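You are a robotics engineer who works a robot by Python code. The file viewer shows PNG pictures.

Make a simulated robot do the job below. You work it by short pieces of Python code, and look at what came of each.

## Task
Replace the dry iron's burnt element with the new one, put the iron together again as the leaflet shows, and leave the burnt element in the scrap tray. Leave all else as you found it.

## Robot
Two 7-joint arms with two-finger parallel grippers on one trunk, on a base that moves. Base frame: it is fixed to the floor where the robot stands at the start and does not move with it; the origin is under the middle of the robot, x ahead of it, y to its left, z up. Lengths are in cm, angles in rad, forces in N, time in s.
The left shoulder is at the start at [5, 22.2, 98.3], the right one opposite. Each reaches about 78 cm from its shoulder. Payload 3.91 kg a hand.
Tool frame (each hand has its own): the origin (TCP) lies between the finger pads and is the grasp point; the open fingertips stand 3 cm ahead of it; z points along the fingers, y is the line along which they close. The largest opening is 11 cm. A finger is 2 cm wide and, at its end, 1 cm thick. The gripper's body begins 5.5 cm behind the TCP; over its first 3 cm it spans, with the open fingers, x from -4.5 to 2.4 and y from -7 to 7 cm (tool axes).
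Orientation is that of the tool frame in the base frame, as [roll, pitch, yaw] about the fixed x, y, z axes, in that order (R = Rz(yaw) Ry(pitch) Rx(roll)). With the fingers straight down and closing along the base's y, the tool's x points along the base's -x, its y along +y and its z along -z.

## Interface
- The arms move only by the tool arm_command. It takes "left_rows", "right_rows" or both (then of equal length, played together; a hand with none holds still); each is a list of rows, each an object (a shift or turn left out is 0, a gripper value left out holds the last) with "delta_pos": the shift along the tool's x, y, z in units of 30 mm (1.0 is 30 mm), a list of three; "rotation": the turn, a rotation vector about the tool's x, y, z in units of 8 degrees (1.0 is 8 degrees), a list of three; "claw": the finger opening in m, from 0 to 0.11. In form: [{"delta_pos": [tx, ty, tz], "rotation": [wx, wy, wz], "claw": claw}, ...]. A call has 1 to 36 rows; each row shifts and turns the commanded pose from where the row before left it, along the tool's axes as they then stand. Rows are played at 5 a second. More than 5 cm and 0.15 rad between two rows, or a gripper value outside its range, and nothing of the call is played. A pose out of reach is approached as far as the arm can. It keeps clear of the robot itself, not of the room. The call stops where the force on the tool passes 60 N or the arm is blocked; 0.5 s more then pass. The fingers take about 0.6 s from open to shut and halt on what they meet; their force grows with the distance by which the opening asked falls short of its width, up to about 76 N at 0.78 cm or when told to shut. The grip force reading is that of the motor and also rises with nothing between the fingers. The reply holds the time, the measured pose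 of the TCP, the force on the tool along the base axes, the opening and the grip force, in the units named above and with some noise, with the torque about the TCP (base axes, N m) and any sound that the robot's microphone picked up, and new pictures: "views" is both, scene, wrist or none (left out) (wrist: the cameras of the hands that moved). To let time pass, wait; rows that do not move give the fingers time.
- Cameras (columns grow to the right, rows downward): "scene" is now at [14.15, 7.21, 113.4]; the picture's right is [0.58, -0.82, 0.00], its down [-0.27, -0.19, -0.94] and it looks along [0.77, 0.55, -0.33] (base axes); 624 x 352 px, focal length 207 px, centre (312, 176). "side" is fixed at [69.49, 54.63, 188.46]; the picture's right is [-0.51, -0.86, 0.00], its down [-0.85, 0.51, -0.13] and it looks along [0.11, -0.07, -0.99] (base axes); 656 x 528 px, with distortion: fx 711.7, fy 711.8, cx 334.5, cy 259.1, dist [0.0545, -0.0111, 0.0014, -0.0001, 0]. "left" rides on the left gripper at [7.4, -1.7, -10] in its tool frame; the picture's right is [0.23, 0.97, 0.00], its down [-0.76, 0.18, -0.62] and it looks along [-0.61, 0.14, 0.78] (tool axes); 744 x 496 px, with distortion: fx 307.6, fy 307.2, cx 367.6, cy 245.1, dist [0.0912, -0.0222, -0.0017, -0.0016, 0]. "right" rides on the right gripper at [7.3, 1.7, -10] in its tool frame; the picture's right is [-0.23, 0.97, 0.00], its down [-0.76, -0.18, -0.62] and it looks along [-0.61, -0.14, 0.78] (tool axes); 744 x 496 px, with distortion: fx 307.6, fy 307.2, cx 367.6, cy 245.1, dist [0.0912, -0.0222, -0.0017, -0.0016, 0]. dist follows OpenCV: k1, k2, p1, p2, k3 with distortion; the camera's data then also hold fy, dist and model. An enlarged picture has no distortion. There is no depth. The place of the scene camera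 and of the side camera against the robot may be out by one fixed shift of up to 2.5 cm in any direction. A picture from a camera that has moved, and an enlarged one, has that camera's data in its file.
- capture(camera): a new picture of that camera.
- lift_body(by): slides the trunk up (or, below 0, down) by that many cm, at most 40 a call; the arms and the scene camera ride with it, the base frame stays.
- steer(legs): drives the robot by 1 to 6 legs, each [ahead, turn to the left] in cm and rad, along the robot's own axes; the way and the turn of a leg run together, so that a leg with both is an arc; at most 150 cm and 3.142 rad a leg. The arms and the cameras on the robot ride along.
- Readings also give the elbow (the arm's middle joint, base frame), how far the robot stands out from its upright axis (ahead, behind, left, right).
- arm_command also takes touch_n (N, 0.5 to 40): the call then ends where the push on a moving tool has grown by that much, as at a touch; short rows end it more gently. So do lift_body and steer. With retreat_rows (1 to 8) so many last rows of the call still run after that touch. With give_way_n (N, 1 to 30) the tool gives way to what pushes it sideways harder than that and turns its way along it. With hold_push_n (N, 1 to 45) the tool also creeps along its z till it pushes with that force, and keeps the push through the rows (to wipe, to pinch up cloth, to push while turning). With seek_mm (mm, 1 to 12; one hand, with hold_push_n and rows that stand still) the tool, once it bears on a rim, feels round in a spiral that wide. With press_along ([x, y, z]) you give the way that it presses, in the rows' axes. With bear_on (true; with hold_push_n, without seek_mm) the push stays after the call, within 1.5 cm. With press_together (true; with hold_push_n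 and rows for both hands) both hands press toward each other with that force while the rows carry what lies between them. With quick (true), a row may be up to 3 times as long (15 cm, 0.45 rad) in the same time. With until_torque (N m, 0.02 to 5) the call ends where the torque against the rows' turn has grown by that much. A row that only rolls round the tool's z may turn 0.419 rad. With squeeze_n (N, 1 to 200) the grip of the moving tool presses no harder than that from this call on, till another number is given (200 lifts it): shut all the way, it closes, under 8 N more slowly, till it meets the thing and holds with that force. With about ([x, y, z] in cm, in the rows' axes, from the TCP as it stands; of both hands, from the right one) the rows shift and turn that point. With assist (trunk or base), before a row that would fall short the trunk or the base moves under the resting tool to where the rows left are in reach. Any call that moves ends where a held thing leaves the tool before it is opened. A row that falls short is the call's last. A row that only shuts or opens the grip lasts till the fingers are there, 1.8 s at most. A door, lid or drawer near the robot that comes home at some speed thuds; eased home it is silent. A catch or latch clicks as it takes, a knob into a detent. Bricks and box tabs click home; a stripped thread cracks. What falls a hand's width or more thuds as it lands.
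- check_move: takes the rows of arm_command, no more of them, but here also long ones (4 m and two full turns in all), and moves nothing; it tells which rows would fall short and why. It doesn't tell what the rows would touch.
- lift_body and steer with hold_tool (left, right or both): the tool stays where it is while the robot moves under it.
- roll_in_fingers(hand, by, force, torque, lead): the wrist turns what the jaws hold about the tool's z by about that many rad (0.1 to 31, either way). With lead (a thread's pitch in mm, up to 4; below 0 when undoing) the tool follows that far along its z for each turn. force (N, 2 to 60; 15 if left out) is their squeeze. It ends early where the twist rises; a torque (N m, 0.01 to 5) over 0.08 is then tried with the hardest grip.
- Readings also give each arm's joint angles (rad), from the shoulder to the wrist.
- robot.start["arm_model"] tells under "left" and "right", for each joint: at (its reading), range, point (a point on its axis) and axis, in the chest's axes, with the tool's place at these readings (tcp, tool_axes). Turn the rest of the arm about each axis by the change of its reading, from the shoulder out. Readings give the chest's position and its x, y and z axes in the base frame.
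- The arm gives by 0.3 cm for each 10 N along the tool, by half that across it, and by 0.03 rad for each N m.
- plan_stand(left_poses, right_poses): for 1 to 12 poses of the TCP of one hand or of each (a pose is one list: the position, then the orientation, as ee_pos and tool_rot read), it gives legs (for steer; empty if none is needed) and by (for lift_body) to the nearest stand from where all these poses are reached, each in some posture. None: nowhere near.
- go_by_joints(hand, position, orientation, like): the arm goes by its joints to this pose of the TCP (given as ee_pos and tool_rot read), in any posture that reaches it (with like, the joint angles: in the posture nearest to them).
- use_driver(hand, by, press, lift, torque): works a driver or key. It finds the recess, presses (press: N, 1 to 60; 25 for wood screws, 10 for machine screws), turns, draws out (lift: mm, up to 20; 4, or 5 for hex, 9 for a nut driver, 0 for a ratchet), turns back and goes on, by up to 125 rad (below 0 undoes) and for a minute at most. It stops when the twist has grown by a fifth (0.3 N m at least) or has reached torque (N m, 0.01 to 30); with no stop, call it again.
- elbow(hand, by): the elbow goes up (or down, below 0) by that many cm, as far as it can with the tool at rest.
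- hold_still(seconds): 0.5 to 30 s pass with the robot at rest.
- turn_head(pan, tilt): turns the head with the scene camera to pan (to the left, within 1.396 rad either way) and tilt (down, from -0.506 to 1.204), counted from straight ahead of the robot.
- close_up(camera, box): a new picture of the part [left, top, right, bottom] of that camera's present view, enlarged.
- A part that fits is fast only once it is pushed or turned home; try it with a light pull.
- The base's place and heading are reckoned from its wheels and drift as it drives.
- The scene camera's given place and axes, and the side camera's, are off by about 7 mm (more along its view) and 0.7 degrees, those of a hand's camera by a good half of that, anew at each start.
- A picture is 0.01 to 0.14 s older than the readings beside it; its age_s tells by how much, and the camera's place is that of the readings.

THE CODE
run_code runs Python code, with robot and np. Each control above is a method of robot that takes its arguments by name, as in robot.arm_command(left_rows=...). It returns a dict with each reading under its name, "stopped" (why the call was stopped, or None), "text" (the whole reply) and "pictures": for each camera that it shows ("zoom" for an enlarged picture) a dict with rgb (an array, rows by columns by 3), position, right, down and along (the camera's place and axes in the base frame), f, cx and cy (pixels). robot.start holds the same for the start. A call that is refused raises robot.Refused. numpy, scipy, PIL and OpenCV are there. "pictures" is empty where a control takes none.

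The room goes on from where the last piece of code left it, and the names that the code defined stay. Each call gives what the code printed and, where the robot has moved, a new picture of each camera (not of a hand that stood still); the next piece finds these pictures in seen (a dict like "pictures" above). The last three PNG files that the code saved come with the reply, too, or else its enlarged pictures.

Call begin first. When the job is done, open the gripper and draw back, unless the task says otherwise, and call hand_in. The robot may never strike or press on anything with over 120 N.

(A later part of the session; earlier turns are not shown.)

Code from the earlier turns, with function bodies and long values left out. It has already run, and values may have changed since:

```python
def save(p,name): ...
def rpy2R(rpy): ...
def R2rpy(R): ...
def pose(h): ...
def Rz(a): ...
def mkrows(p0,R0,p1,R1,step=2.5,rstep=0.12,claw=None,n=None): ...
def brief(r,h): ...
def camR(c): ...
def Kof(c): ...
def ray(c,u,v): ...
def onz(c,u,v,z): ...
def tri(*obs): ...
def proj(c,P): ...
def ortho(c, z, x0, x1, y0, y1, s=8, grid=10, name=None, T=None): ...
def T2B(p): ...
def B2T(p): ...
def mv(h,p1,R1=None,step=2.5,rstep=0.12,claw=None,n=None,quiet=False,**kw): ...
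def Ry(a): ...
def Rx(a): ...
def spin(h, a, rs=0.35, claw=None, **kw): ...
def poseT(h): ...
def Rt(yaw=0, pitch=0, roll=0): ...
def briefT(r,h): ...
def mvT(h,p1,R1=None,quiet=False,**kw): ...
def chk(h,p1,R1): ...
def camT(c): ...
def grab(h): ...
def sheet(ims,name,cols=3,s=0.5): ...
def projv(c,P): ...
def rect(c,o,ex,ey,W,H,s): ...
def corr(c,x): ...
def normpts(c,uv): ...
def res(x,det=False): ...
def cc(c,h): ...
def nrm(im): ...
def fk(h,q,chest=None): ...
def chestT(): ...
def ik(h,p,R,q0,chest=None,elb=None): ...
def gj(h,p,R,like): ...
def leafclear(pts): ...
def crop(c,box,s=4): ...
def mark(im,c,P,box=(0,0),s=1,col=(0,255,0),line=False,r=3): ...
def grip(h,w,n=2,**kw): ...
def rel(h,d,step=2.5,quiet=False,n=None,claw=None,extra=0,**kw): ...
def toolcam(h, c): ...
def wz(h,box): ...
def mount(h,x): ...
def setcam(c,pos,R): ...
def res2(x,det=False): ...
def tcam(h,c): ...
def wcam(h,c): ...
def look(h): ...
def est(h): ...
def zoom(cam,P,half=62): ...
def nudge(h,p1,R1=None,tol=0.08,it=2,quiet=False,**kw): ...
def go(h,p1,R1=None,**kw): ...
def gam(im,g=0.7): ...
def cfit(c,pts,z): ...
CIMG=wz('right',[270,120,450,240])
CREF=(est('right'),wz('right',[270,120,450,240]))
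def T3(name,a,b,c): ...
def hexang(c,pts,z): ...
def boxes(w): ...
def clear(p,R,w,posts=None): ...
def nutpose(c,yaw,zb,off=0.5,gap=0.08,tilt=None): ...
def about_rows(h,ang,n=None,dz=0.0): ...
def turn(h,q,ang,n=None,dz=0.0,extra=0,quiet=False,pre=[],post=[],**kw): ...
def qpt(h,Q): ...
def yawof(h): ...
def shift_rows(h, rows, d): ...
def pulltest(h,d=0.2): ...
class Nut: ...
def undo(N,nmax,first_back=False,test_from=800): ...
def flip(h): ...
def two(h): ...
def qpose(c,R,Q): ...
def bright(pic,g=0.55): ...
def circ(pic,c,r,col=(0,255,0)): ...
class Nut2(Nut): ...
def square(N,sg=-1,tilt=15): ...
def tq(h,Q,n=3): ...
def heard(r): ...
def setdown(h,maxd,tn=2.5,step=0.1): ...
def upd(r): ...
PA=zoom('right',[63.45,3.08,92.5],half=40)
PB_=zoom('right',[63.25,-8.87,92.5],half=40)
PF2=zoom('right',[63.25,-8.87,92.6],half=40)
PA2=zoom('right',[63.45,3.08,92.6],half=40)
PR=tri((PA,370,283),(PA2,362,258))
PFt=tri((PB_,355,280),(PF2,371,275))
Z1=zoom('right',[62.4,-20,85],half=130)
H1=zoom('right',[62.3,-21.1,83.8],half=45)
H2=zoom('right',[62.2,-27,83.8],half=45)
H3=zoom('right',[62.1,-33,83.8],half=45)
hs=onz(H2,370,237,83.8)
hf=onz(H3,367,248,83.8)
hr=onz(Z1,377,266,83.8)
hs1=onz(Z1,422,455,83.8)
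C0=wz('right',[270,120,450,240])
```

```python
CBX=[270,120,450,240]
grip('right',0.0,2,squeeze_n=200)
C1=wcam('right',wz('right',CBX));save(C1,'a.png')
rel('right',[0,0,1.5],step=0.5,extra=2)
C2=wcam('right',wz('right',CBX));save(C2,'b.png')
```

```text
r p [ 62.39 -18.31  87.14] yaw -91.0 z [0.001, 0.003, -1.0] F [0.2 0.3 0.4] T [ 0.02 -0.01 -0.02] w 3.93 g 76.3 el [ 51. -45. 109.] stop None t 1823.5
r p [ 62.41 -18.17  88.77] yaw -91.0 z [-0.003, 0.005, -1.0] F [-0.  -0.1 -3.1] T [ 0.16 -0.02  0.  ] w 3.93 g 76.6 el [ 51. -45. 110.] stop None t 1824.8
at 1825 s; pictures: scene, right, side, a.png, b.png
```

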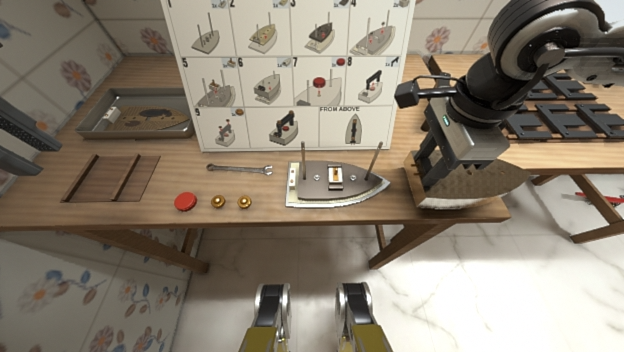

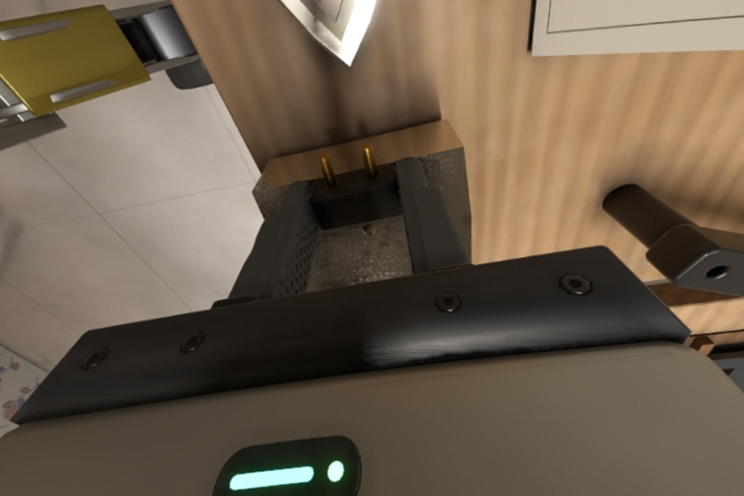

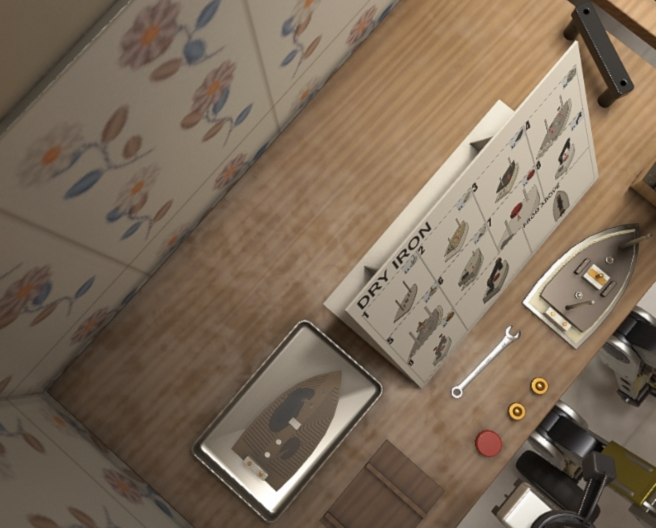

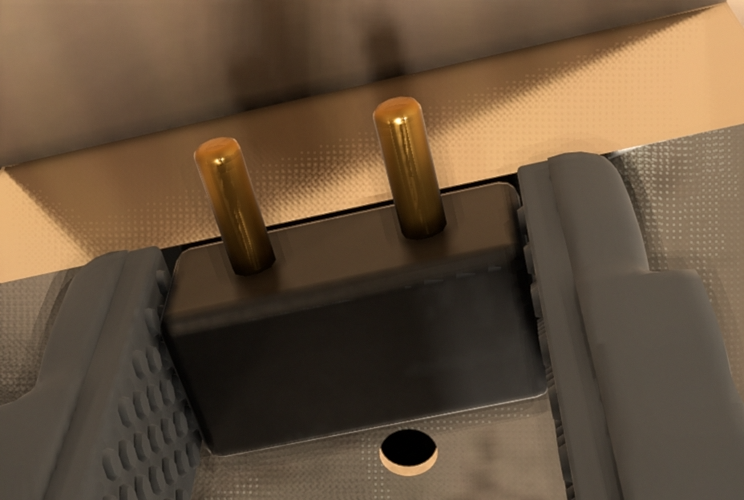

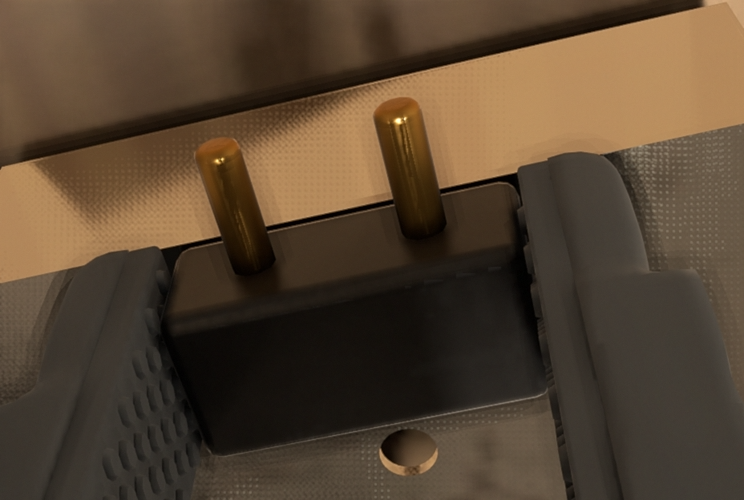

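```python
p,R=C1['tool'];hr=onz(C1,409,452,83.8);QC=R.T@(hr-p);print(hr,QC,p,R)
RC=R.copy()
rel('right',[0,0,13],step=2)
pt=qpose([63.35,2.91,93.5],RC,QC);print(pt)
mvT('right',[pt[0],pt[1],101.8],RC,step=2)
go('right',[pt[0],pt[1],100.5],RC,step=1)
go('right',pt+[0,0,0.5],RC,step=0.7,touch_n=4)
C2=wcam('right',wz('right',CBX));save(circ(C2,[63.35,2.91,92.4],0.2),'a.png')
```

```text
[ 62.41 -20.97  83.8 ] [-2.69  0.02  3.33] [ 62.43 -18.29  87.13] [[ 0.02  1.    0.  ]
 [ 1.   -0.02  0.  ]
 [ 0.    0.   -1.  ]]
r p [ 62.48 -18.22 101.83] yaw -91.1 z [-0.002, 0.001, -1.0] F [ 0.7 -0.4 -2.7] T [ 0.22 -0.   -0.03] w 3.93 g 76.2 el [ 52. -44. 115.] stop None t 1826.8
[63.37  5.59 96.83]
r p [ 63.28   5.8  101.5 ] yaw -91.1 z [-0.004, 0.001, -1.0] F [ 0.4  0.4 -3.1] T [0.17 0.01 0.03] w 3.93 g 75.2 el [ 63. -23. 118.] stop None t 1829.7
r p [ 63.37   5.57 100.46] yaw -91.0 z [-0.002, 0.005, -1.0] F [ 0.4 -0.3 -3.1] T [ 0.17 -0.   -0.01] w 3.93 g 76.5 el [ 63. -23. 118.] stop None t 1831.4
   est [ 63.3    5.61 100.44]
r p [63.43  5.53 97.31] yaw -91.1 z [-0.001, -0.001, -1.0] F [ 0.1 -0.3 -2.2] T [ 0.22  0.01 -0.03] w 3.93 g 76.3 el [ 63. -23. 116.] stop None t 1834.0
   est [63.31  5.53 97.35]
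at 1834 s; pictures: scene, right, side, a.png
```

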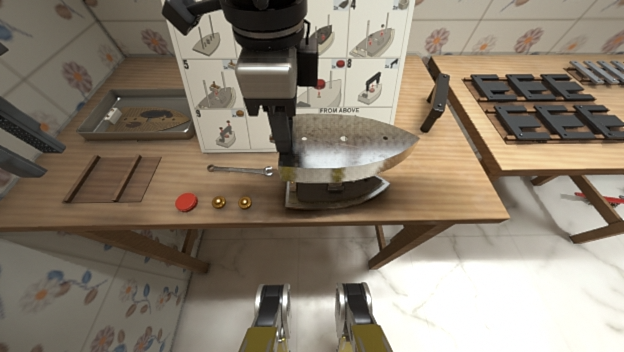

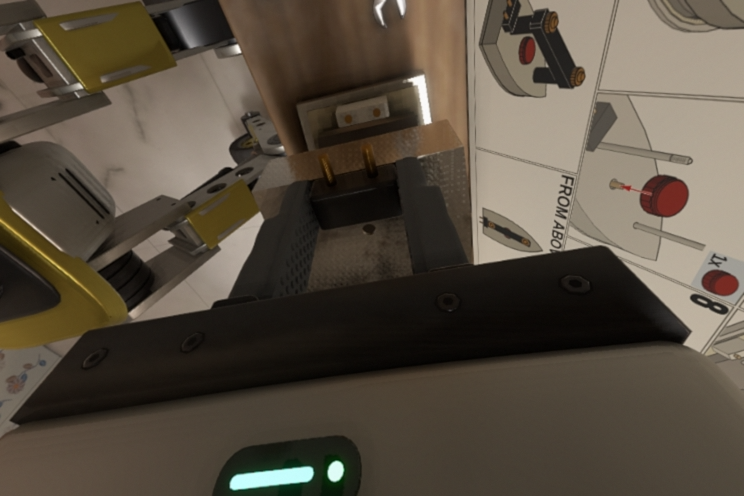

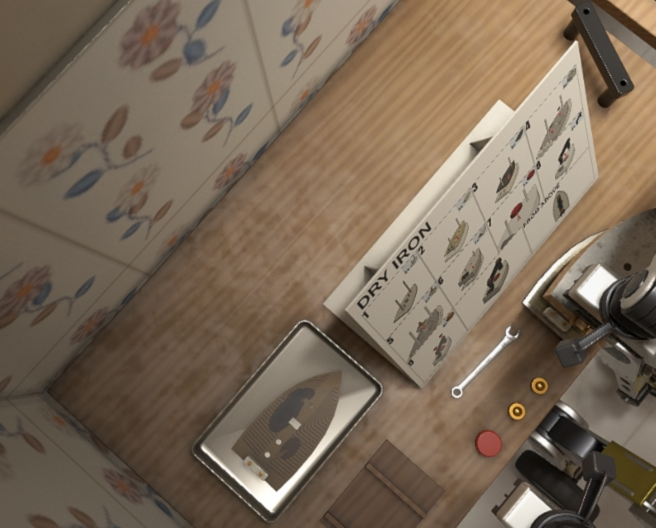

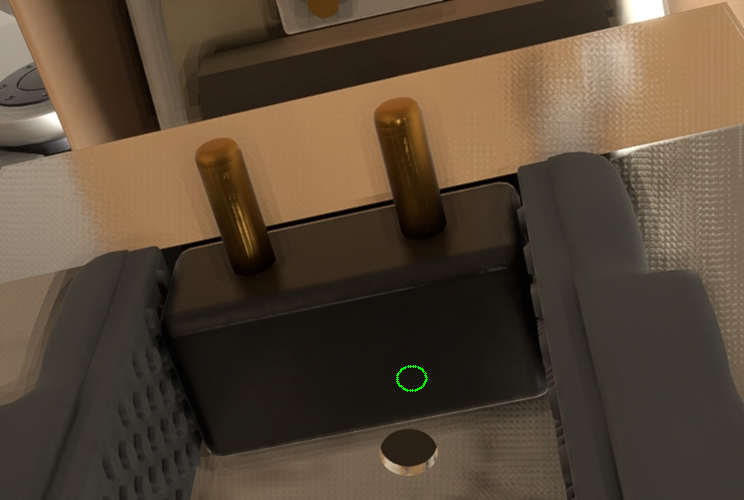

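```python
pt=qpose([63.35,2.91,92.9],RC,QC)
go('right',pt,RC,step=0.25,touch_n=3)
C2=zoom('right',[63.35,2.91,92.7],half=30);save(circ(bright(C2),[63.35,2.91,92.4],0.2),'a.png')
p,R=C2['tool'];print(p+R@QC)
Zs=zoom('scene',[63.14,-9.0,92.9],half=22);save(bright(Zs,0.8),'b.png')
Zd=robot.close_up(camera='side',box=[616,215,656,255])['pictures']['zoom'];save(bright(Zd,0.8),'c.png')
```

```text
r p [63.38  5.53 96.28] yaw -90.9 z [0.007, -0.0, -1.0] F [-1.2  1.   1.2] T [ 0.    0.03 -0.06] w 3.93 g 76.0 el [ 64. -23. 116.] stop None t 1836.4
   est [63.33  5.53 96.27]
[63.33  2.84 92.94]
at 1836 s; pictures: scene, right, side, a.png, b.png, c.png
```

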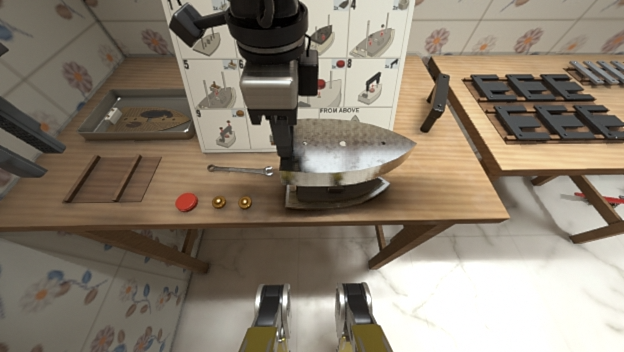

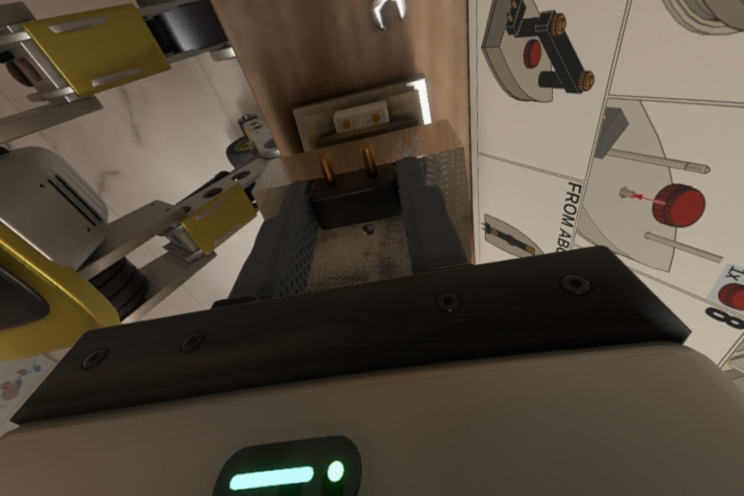

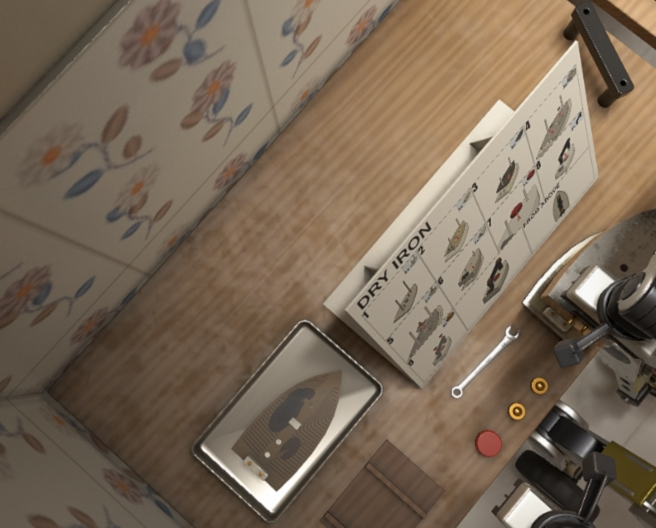

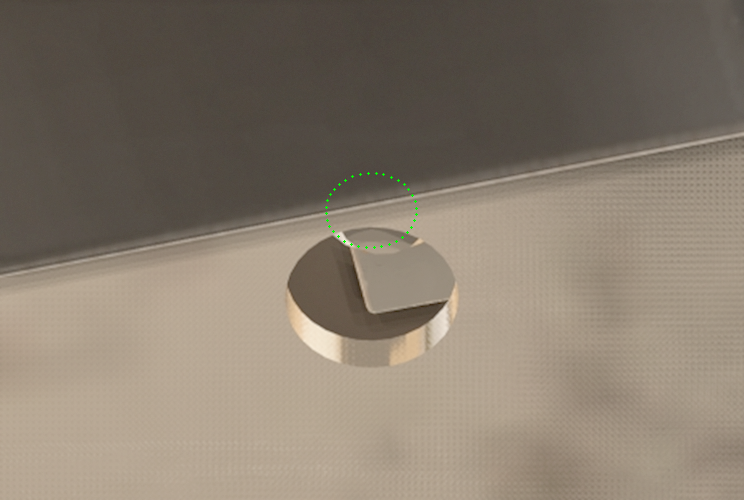

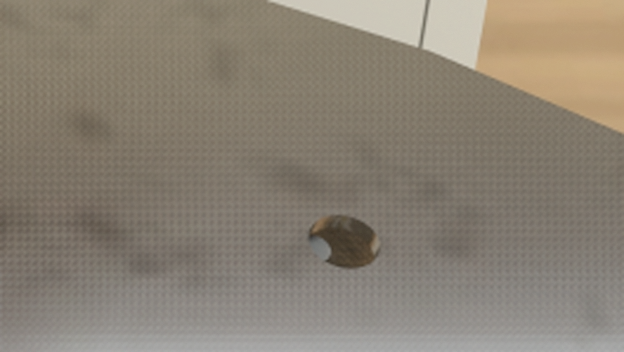

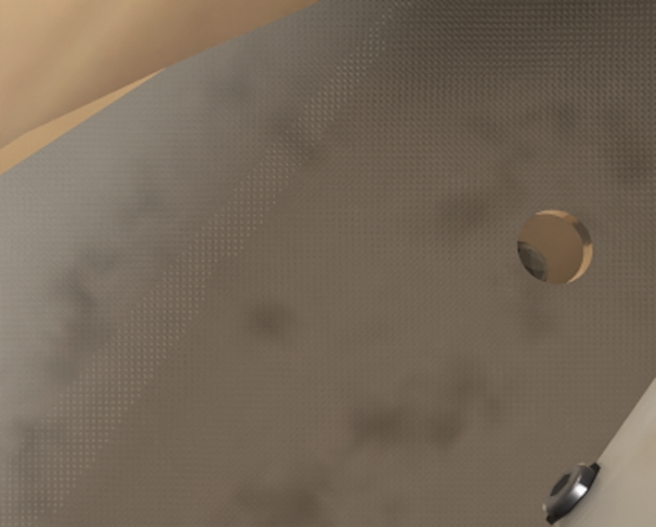

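```python
def ft(h,n=3):
    F=[];T=[]
    for i in range(n):
        r=upd(robot.hold_still(seconds=0.5));F.append(B2T(r.get(h+'_mean force',r[h+'_force'])));T.append(B2T(r[h+'_torque']))
    return np.mean(F,0),np.mean(T,0)
print(ft('right'))
rel('right',[0,0.06,0.25],n=2,extra=2)
print(ft('right'),est('right')[0])
C2=zoom('right',[63.35,2.91,92.7],half=60);save(bright(C2),'a.png')
Zs=zoom('scene',[63.3,-2.0,92.9],half=90);save(bright(Zs,0.8),'b.png')
```

```text
(array([-1.31,  1.51,  2.54]), array([-0.01,  0.05, -0.09]))
r p [63.36  5.4  96.27] yaw -90.4 z [0.011, 0.002, -1.0] F [-0.2 -0.6 -0.9] T [ 0.09  0.02 -0.01] w 3.93 g 76.2 el [ 64. -24. 115.] stop None t 1838.8
(array([-0.13, -0.18, -1.92]), array([ 0.08, -0.  ,  0.02])) [63.4   5.41 96.29]
at 1840 s; pictures: scene, side, a.png, b.png
```

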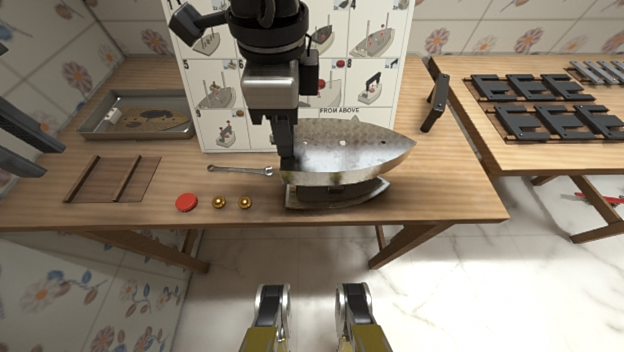

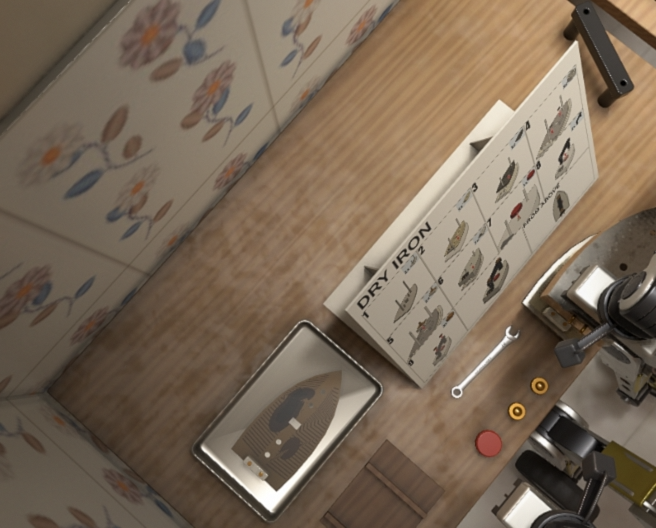

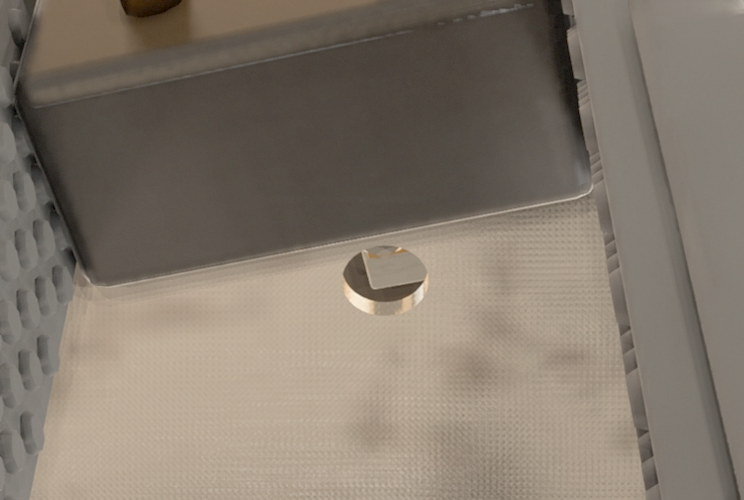

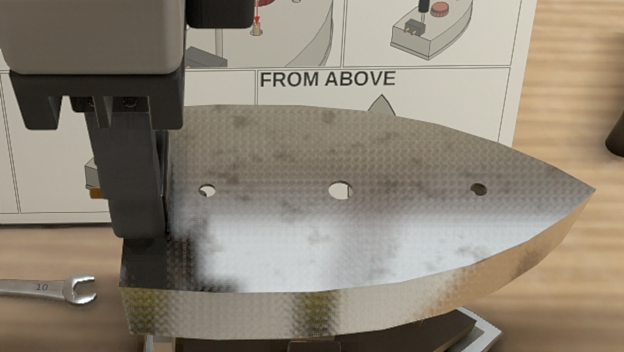

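```python
rel('right',[0,0,0.4],n=2,extra=2)
print(ft('right'),est('right')[0])
pt=qpose([63.36,3.02,93.15],RC,QC)
nudge('right',pt,RC,tol=0.04,it=3)
print(ft('right'))
C2=zoom('right',[63.35,2.95,92.7],half=30);save(circ(bright(C2),[63.36,3.0,92.6],0.2),'a.png')
p,R=C2['tool'];print(p+R@QC)
Zs=zoom('scene',[63.14,-9.0,92.9],half=22);save(bright(Zs,0.8),'b.png')
Zd=robot.close_up(camera='side',box=[616,215,656,255])['pictures']['zoom'];save(bright(Zd,0.8),'c.png')
```

```text
r p [63.47  5.53 96.71] yaw -90.7 z [0.009, 0.008, -1.0] F [ 0.4 -0.  -2.7] T [0.22 0.02 0.01] w 3.93 g 76.3 el [ 64. -24. 115.] stop None t 1841.2
(array([ 0.24, -0.22, -2.97]), array([ 0.2 , -0.01, -0.03])) [63.37  5.52 96.69]
r p [63.63  5.69 96.55] yaw -90.7 z [-0.001, -0.001, -1.0] F [-0.3  0.5 -2.6] T [0.21 0.02 0.01] w 3.93 g 75.7 el [ 64. -23. 116.] stop None t 1844.5
   est [63.54  5.68 96.55]
(array([-0.26, -0.05, -2.88]), array([ 0.2 , -0.01,  0.03]))
[63.57  2.98 93.22]
at 1846 s; pictures: scene, side, a.png, b.png, c.png
```

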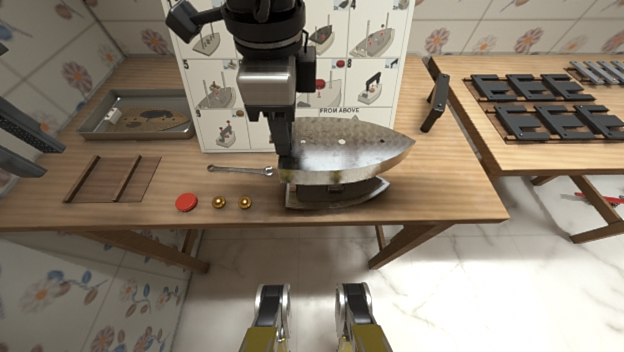

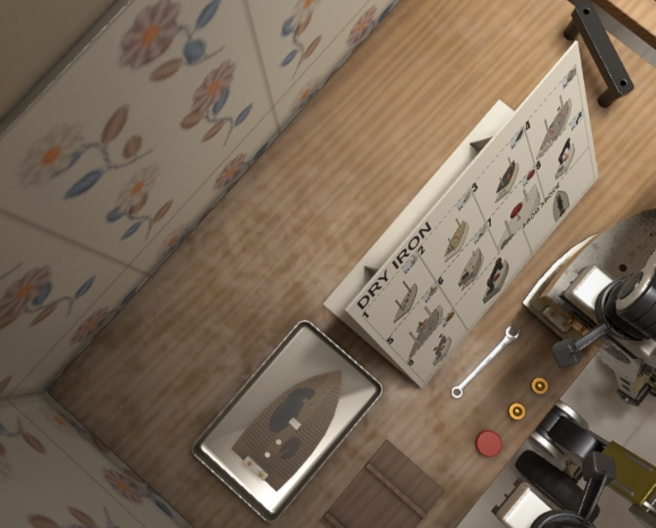

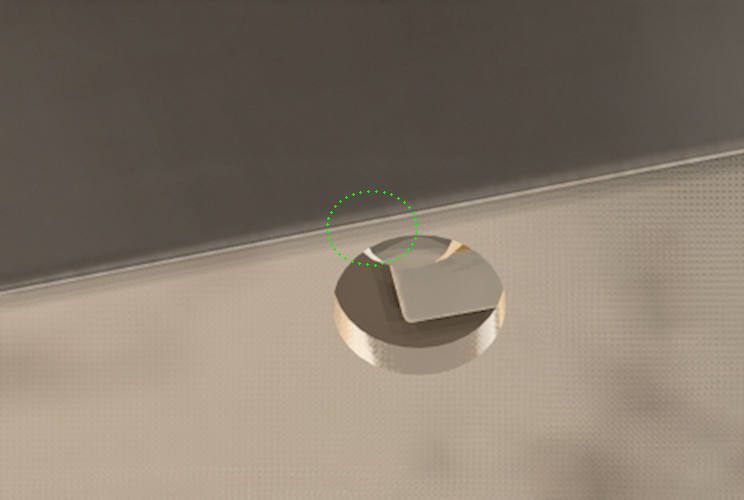

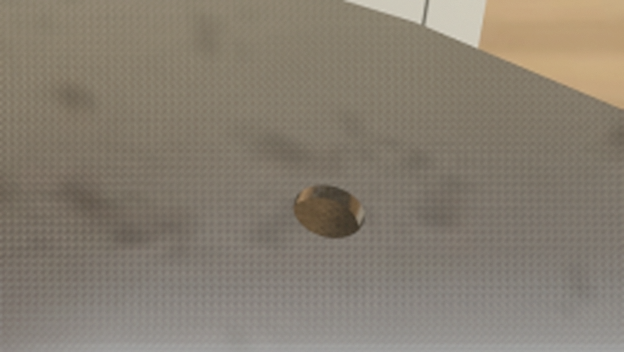

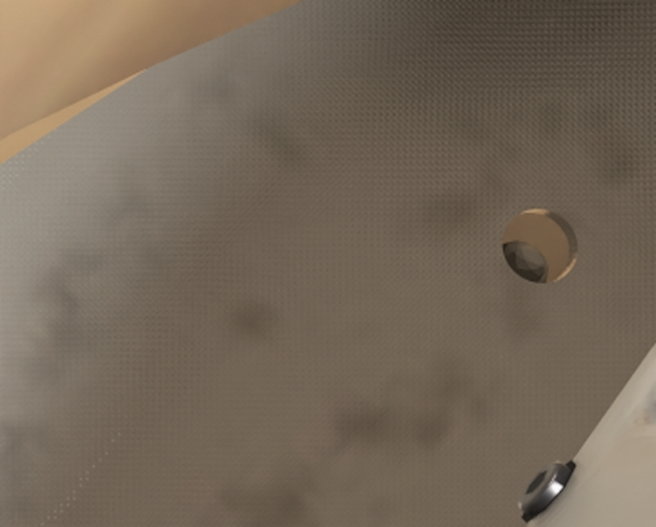

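```python
Ps=onz(C2,413,228,92.6);Ph=onz(C2,419,305,p[2]-3.33);print(Ps,Ph,Ps-Ph)
d=Ps-Ph;d[2]=0
# small yaw to bring the front hole 0.1 toward -u
r=turn('right',QC,-0.3,n=1,extra=1)
t=setdown('right',0.9,3,0.07)
print(ft('right'),est('right')[0])
C2=zoom('right',[63.45,2.95,92.7],half=30);save(bright(C2),'a.png')
Zs=zoom('scene',[63.14,-9.0,92.9],half=22);save(bright(Zs,0.8),'b.png')
Zd=robot.close_up(camera='side',box=[616,215,656,255])['pictures']['zoom'];save(bright(Zd,0.8),'c.png')
```

```text
[63.54  2.95 92.6 ] [63.56  2.97 93.21] [-0.02 -0.02 -0.61]
r p [63.67  5.68 96.56] yaw -91.3 z [0.002, 0.005, -1.0] F [ 0.3  0.2 -2.9] T [ 0.24 -0.02  0.  ] w 3.93 g 76.1 el [ 63. -23. 116.] stop None t 1846.7
r p [63.44  5.82 95.79] yaw -91.3 z [-0.0, 0.008, -1.0] F [ 0.   0.1 -3.1] T [ 0.19 -0.01  0.  ] w 3.93 g 75.8 el [ 63. -23. 115.] stop None t 1850.0
   NO touch  []
(array([-0.17, -0.  , -2.88]), array([ 0.21, -0.  , -0.01])) [63.42  5.84 95.77]
at 1852 s; pictures: scene, right, side, a.png, b.png, c.png
```

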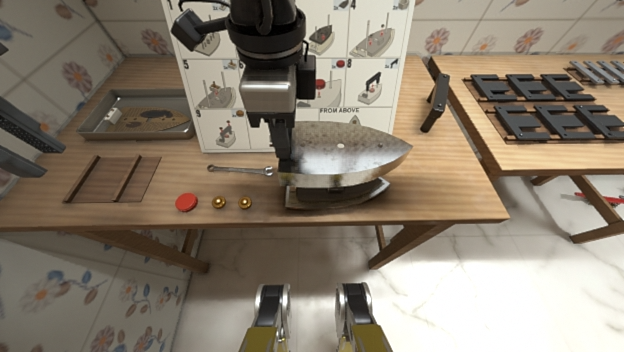

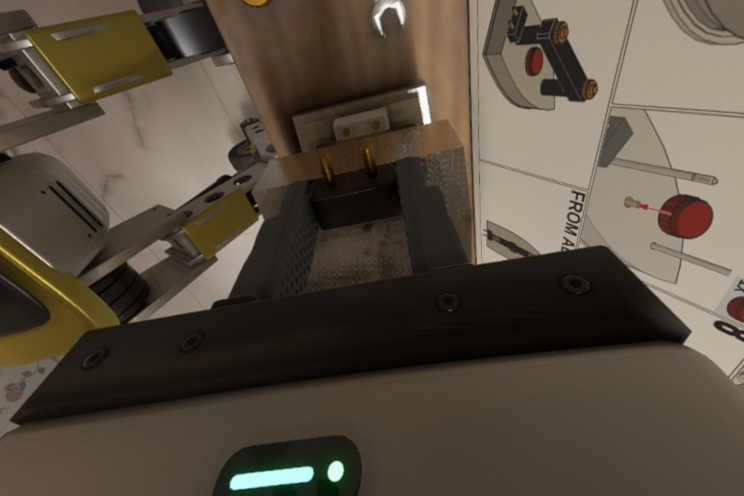

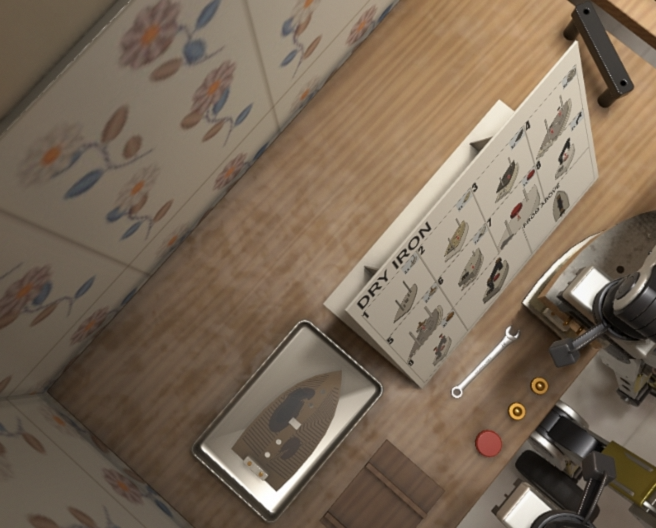

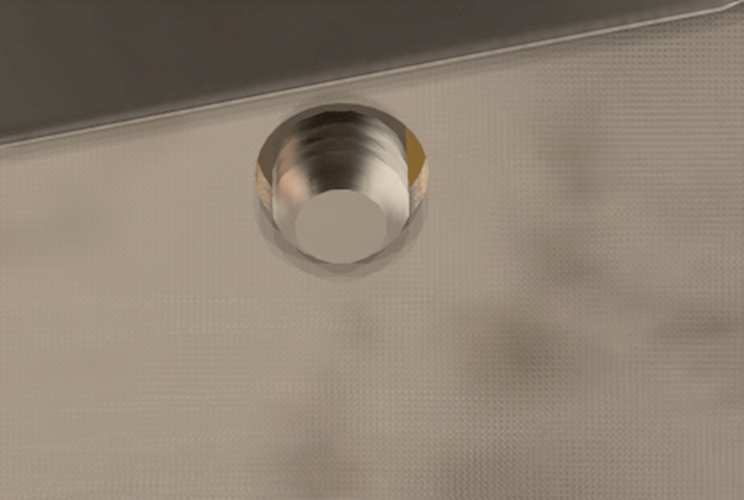

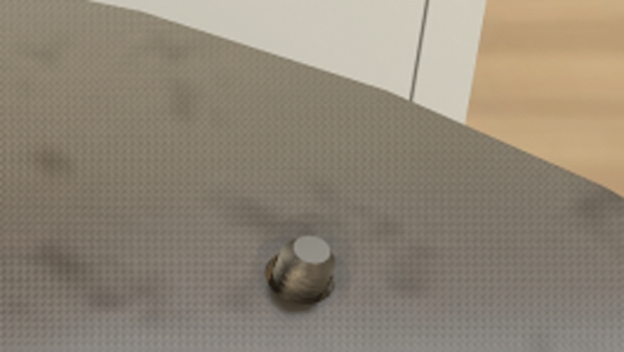

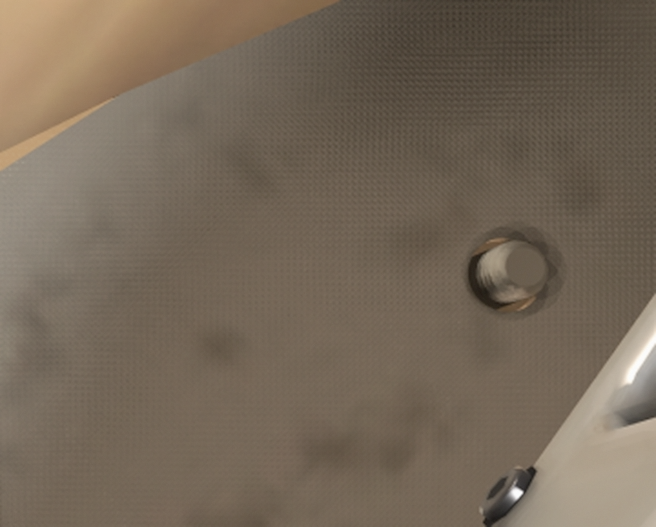

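```python
for tz in (93.5,91.3,89.4):
    z=est('right')[0][2]
    r=rel('right',[0,0,tz-z],step=0.3,touch_n=4)
    print(ft('right',1),est('right')[0])
    if r['stopped']: break
C2=wcam('right',wz('right',CBX));save(bright(C2,0.8),'a.png')
Zs=zoom('scene',[63.3,-2.0,86],half=80);save(bright(Zs,0.8),'b.png')
```

```text
r p [63.61  5.74 93.43] yaw -91.3 z [0.002, 0.008, -1.0] F [-0.4  0.8 -3.8] T [0.18 0.   0.  ] w 3.93 g 75.9 el [ 63. -23. 114.] stop None t 1853.7
(array([ 0.09, -0.02, -3.  ]), array([ 0.22, -0.01,  0.  ])) [63.54  5.75 93.4 ]
r p [63.53  5.77 91.3 ] yaw -91.3 z [-0.0, 0.008, -1.0] F [ 0.  -0.5 -3.4] T [ 0.19 -0.   -0.01] w 3.93 g 76.3 el [ 64. -23. 113.] stop None t 1855.9
(array([ 0.01,  0.08, -2.89]), array([ 0.2 ,  0.01, -0.05])) [63.4   5.75 91.31]
r p [63.57  5.8  89.57] yaw -91.3 z [-0.0, 0.008, -1.0] F [ 0.3  1.5 -3.6] T [ 0.24  0.   -0.01] w 3.93 g 75.7 el [ 64. -23. 112.] stop None t 1858.1
(array([ 0.22,  0.23, -2.81]), array([0.21, 0.02, 0.02])) [63.49  5.74 89.53]
at 1859 s; pictures: scene, right, side, a.png, b.png
```

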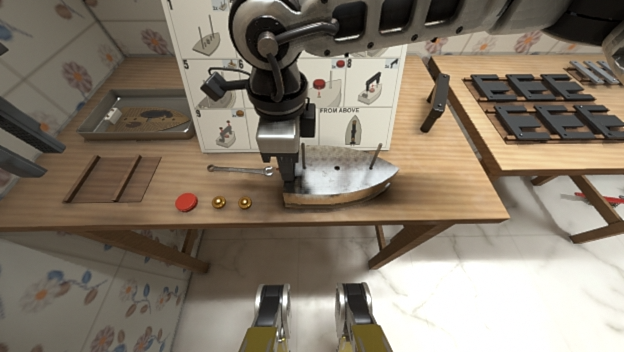

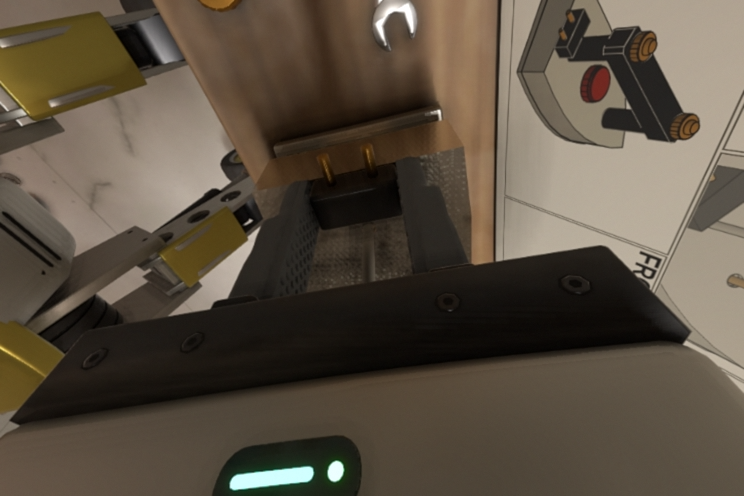

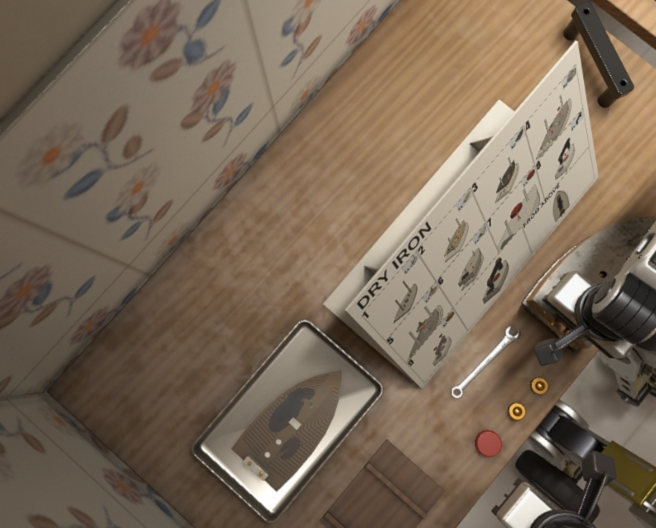

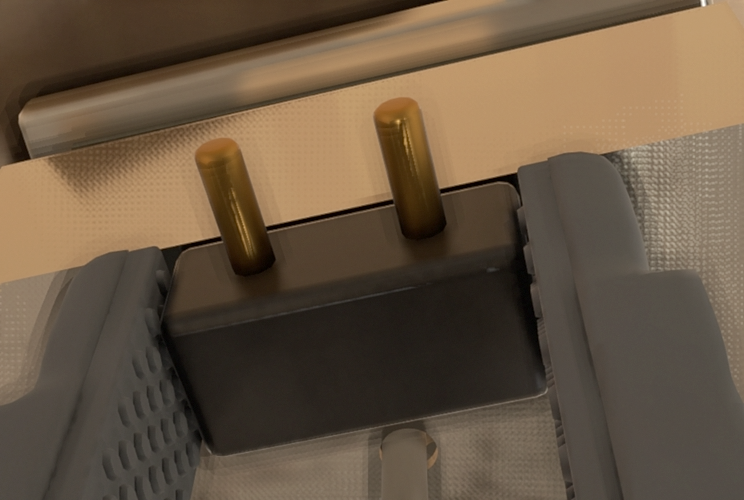

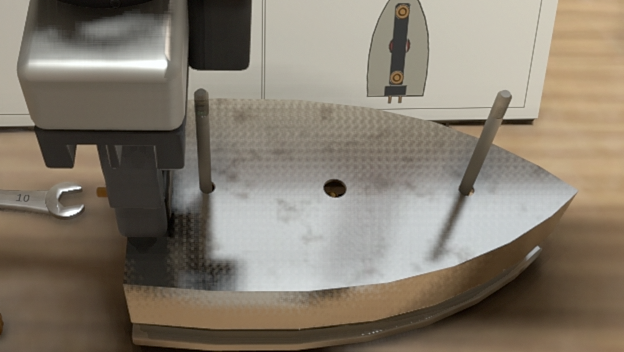

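```python
t=setdown('right',1.9,4,0.1)
print(ft('right'),est('right')[0])
C2=wcam('right',wz('right',CBX));save(bright(C2,0.8),'a.png')
Zs=zoom('scene',[63.3,-2.0,84],half=80);save(bright(Zs,0.8),'b.png')
```

```text
r p [63.51  5.72 87.97] yaw -91.3 z [0.001, 0.002, -1.0] F [-0.9 -0.9 -2.5] T [ 0.06 -0.01  0.02] w 3.93 g 75.9 el [ 64. -23. 111.] stop None t 1863.1
   touched stopped in row 18 (right hand): the force on the tool change []
(array([-0.11, -0.25, -2.1 ]), array([ 0.03,  0.03, -0.02])) [63.45  5.79 88.01]
at 1865 s; pictures: scene, right, side, a.png, b.png
```

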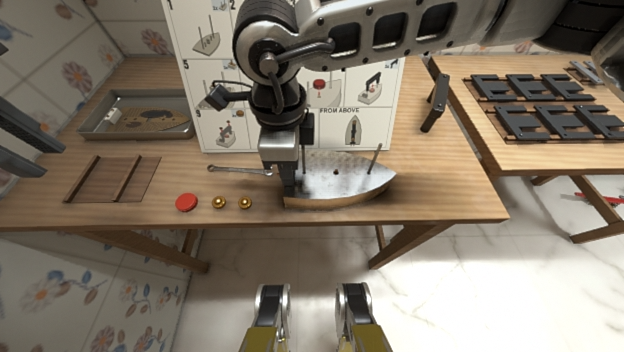

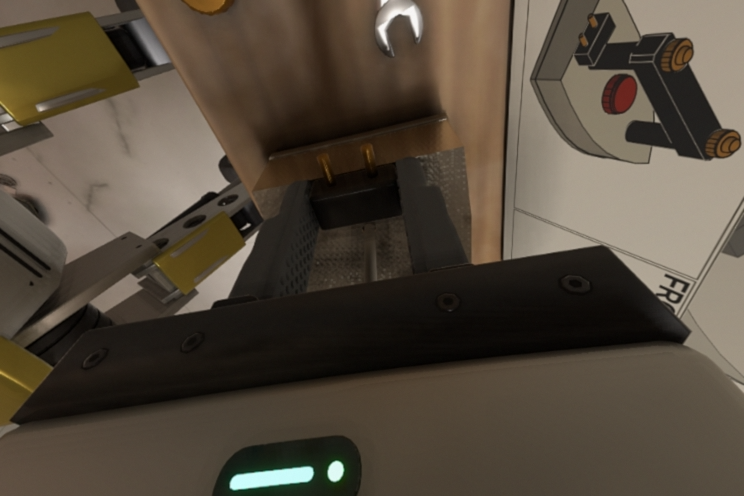

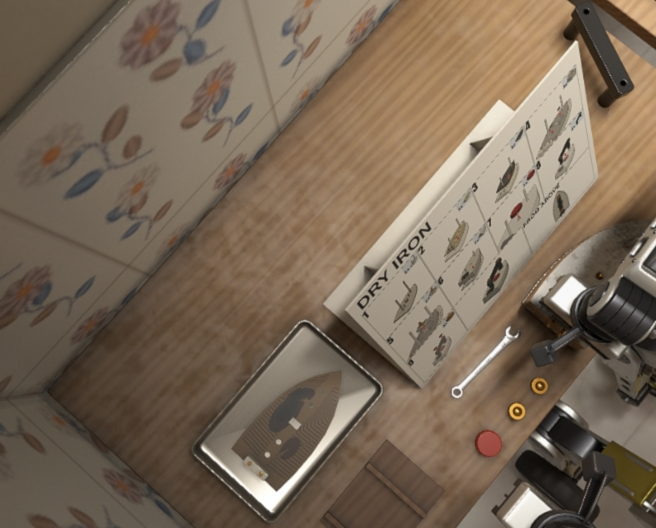

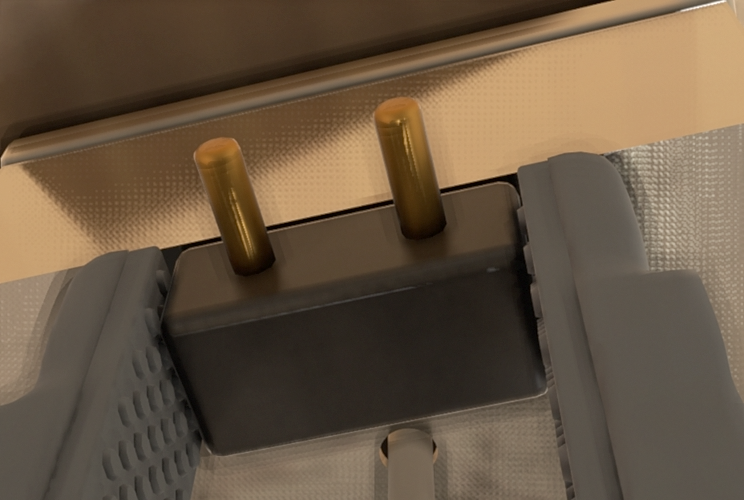

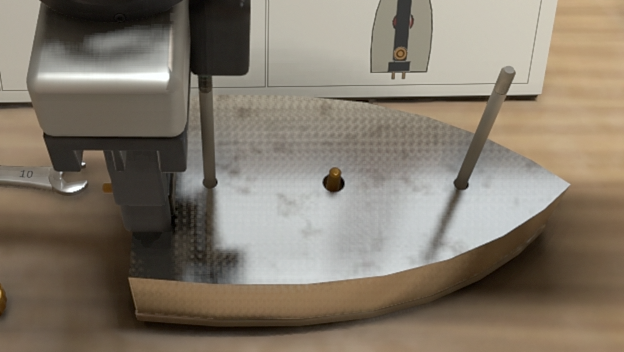

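```python
for i in range(4):
    r=rel('right',[0,0,-0.1],n=1,extra=2,quiet=True);f,t=ft('right',1);print(poseT('right')[0],f,t)
    if f[2]>4: break
rel('right',[0,0,0.1],n=1,extra=2)
grip('right',0.056,2)
C2=wcam('right',wz('right',CBX));save(bright(C2,0.8),'a.png')
rel('right',[0,0,4],step=1,touch_n=4)
rel('right',[0,0,10],step=2)
mvT('right',[58,-22,104],Rt(-60),step=2.5)
Zs=zoom('scene',[63.3,-2.0,84],half=75);save(bright(Zs,0.8),'b.png')
```

```text
[63.52  5.73 87.94] [-0.03 -0.09 -0.01] [-0.01  0.04 -0.03]
[63.52  5.73 87.94] [ 0.23 -0.79  3.18] [0.   0.06 0.02]
[63.52  5.73 87.94] [-0.21  1.91  4.6 ] [-0.07  0.05 -0.01]
r p [63.5   5.69 87.94] yaw -91.2 z [0.001, -0.0, -1.0] F [0.1 2.6 3.9] T [-0.47  0.33 -0.05] w 3.93 g 76.0 el [ 64. -23. 111.] stop None t 1869.1
r p [63.5   5.74 88.01] yaw -91.4 z [-0.001, -0.001, -1.0] F [0.  0.7 1.2] T [-0.   -0.01  0.01] w 5.63 g 0.1 el [ 64. -23. 111.] stop None t 1870.3
r p [63.44  5.84 91.93] yaw -91.4 z [-0.001, -0.001, -1.0] F [-0.7  0.3  1. ] T [-0.04 -0.03  0.  ] w 5.63 g 0.0 el [ 64. -23. 113.] stop None t 1872.4
r p [ 63.45   5.55 102.  ] yaw -91.4 z [-0.001, 0.001, -1.0] F [-0.5 -0.3  0.4] T [ 0.03 -0.02  0.01] w 5.63 g 0.1 el [ 63. -23. 118.] stop None t 1873.8
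r p [ 58.21 -21.64 103.69] yaw -59.7 z [0.002, -0.0, -1.0] F [1.1 0.4 0.5] T [-0.    0.02  0.04] w 5.63 g 0.1 el [ 48. -47. 114.] stop None t 1876.9
at 1877 s; pictures: scene, right, side, a.png, b.png
```

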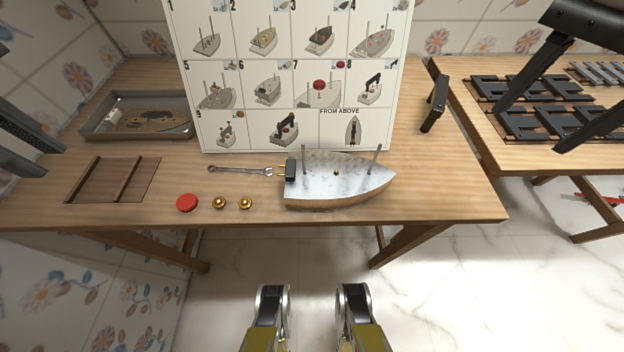

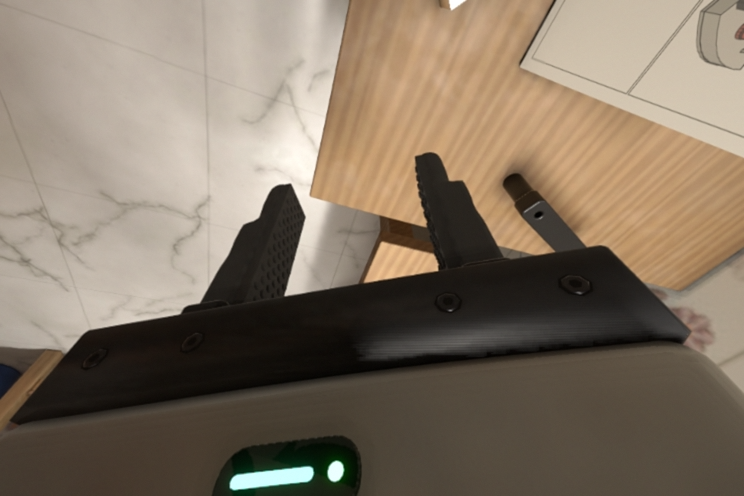

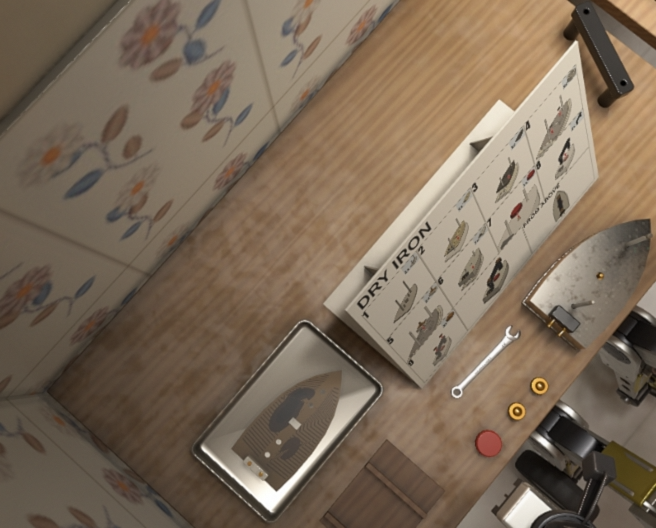

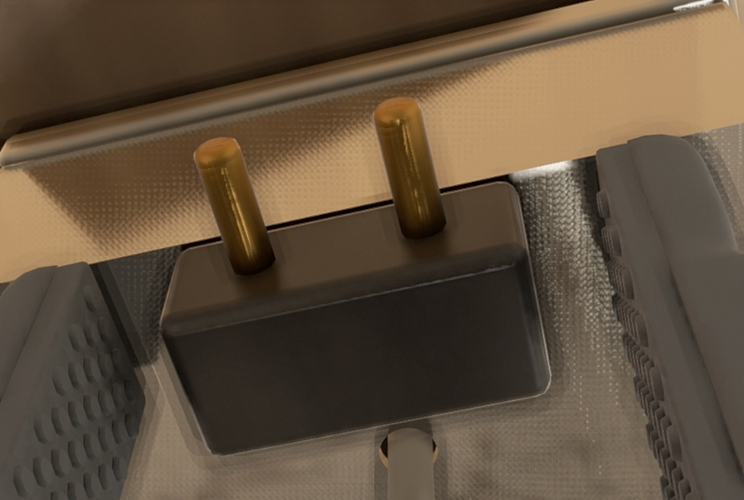

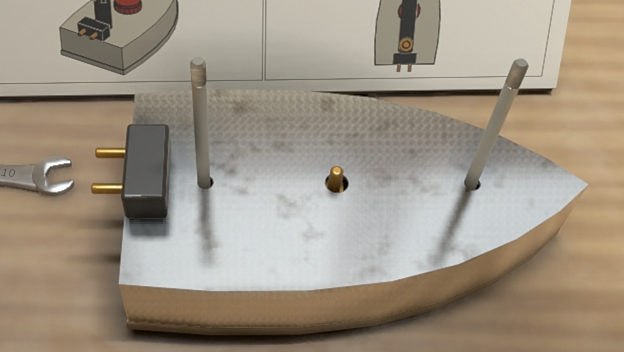

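```python
mvT('right',[52,-28,104],Rt(-60),step=2.5)
mvT('left',[63.3,-2.9,100],Rt(89),step=2.5,claw=0.051)
S1=zoom('left',[63.3,-2.95,85.3],half=30);save(bright(S1,0.8),'a.png')
go('left',[63.3,-2.9,89.6],Rt(89),step=1.5,touch_n=5)
S2=zoom('left',[63.3,-2.95,85.3],half=40);save(bright(S2,0.8),'b.png')
rel('left',[0,0,10],step=2)
mvT('left',[59.6,25.65,99],Rt(89),step=2.5)
go('left',[59.6,25.65,87],Rt(89),step=2)
K1=zoom('left',[59.6,25.65,81],half=70);save(K1,'c.png')
```

```text
r p [ 51.96 -28.18 104.12] yaw -60.2 z [-0.001, 0.004, -1.0] F [-0.6  0.3  0.6] T [-0.03  0.01  0.01] w 5.63 g 0.0 el [ 37. -51. 112.] stop None t 1878.1
l p [ 63.13  -2.9  100.07] yaw 88.8 z [-0.002, 0.002, -1.0] F [-0.2  0.4 -0.5] T [-0.02 -0.    0.  ] w 5.11 g 0.1 el [ 62.  26. 122.] stop None t 1881.4
l p [63.43 -3.1  89.59] yaw 88.9 z [0.003, -0.002, -1.0] F [-0.2 -0.2 -0.9] T [-0.04 -0.02  0.  ] w 5.11 g 0.0 el [ 63.  25. 117.] stop None t 1887.1
   est [63.28 -3.14 89.63]
l p [63.42 -3.08 99.71] yaw 88.8 z [0.003, -0.002, -1.0] F [-0.3 -0.3 -0.6] T [-0.   -0.01 -0.01] w 5.11 g 0.0 el [ 62.  26. 122.] stop None t 1888.6
l p [59.46 25.82 99.07] yaw 89.1 z [-0.003, 0.001, -1.0] F [0.1 0.3 0.4] T [-0.02  0.02 -0.01] w 5.11 g 0.2 el [ 45.  51. 116.] stop None t 1891.5
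l p [59.57 25.62 87.  ] yaw 88.8 z [0.007, 0.001, -1.0] F [-0.5 -0.3  0.9] T [-0.01 -0.03 -0.01] w 5.11 g 0.0 el [ 47.  50. 112.] stop None t 1894.2
   est [59.54 25.56 86.99]
at 1894 s; pictures: scene, right, left, side, a.png, b.png, c.png
```

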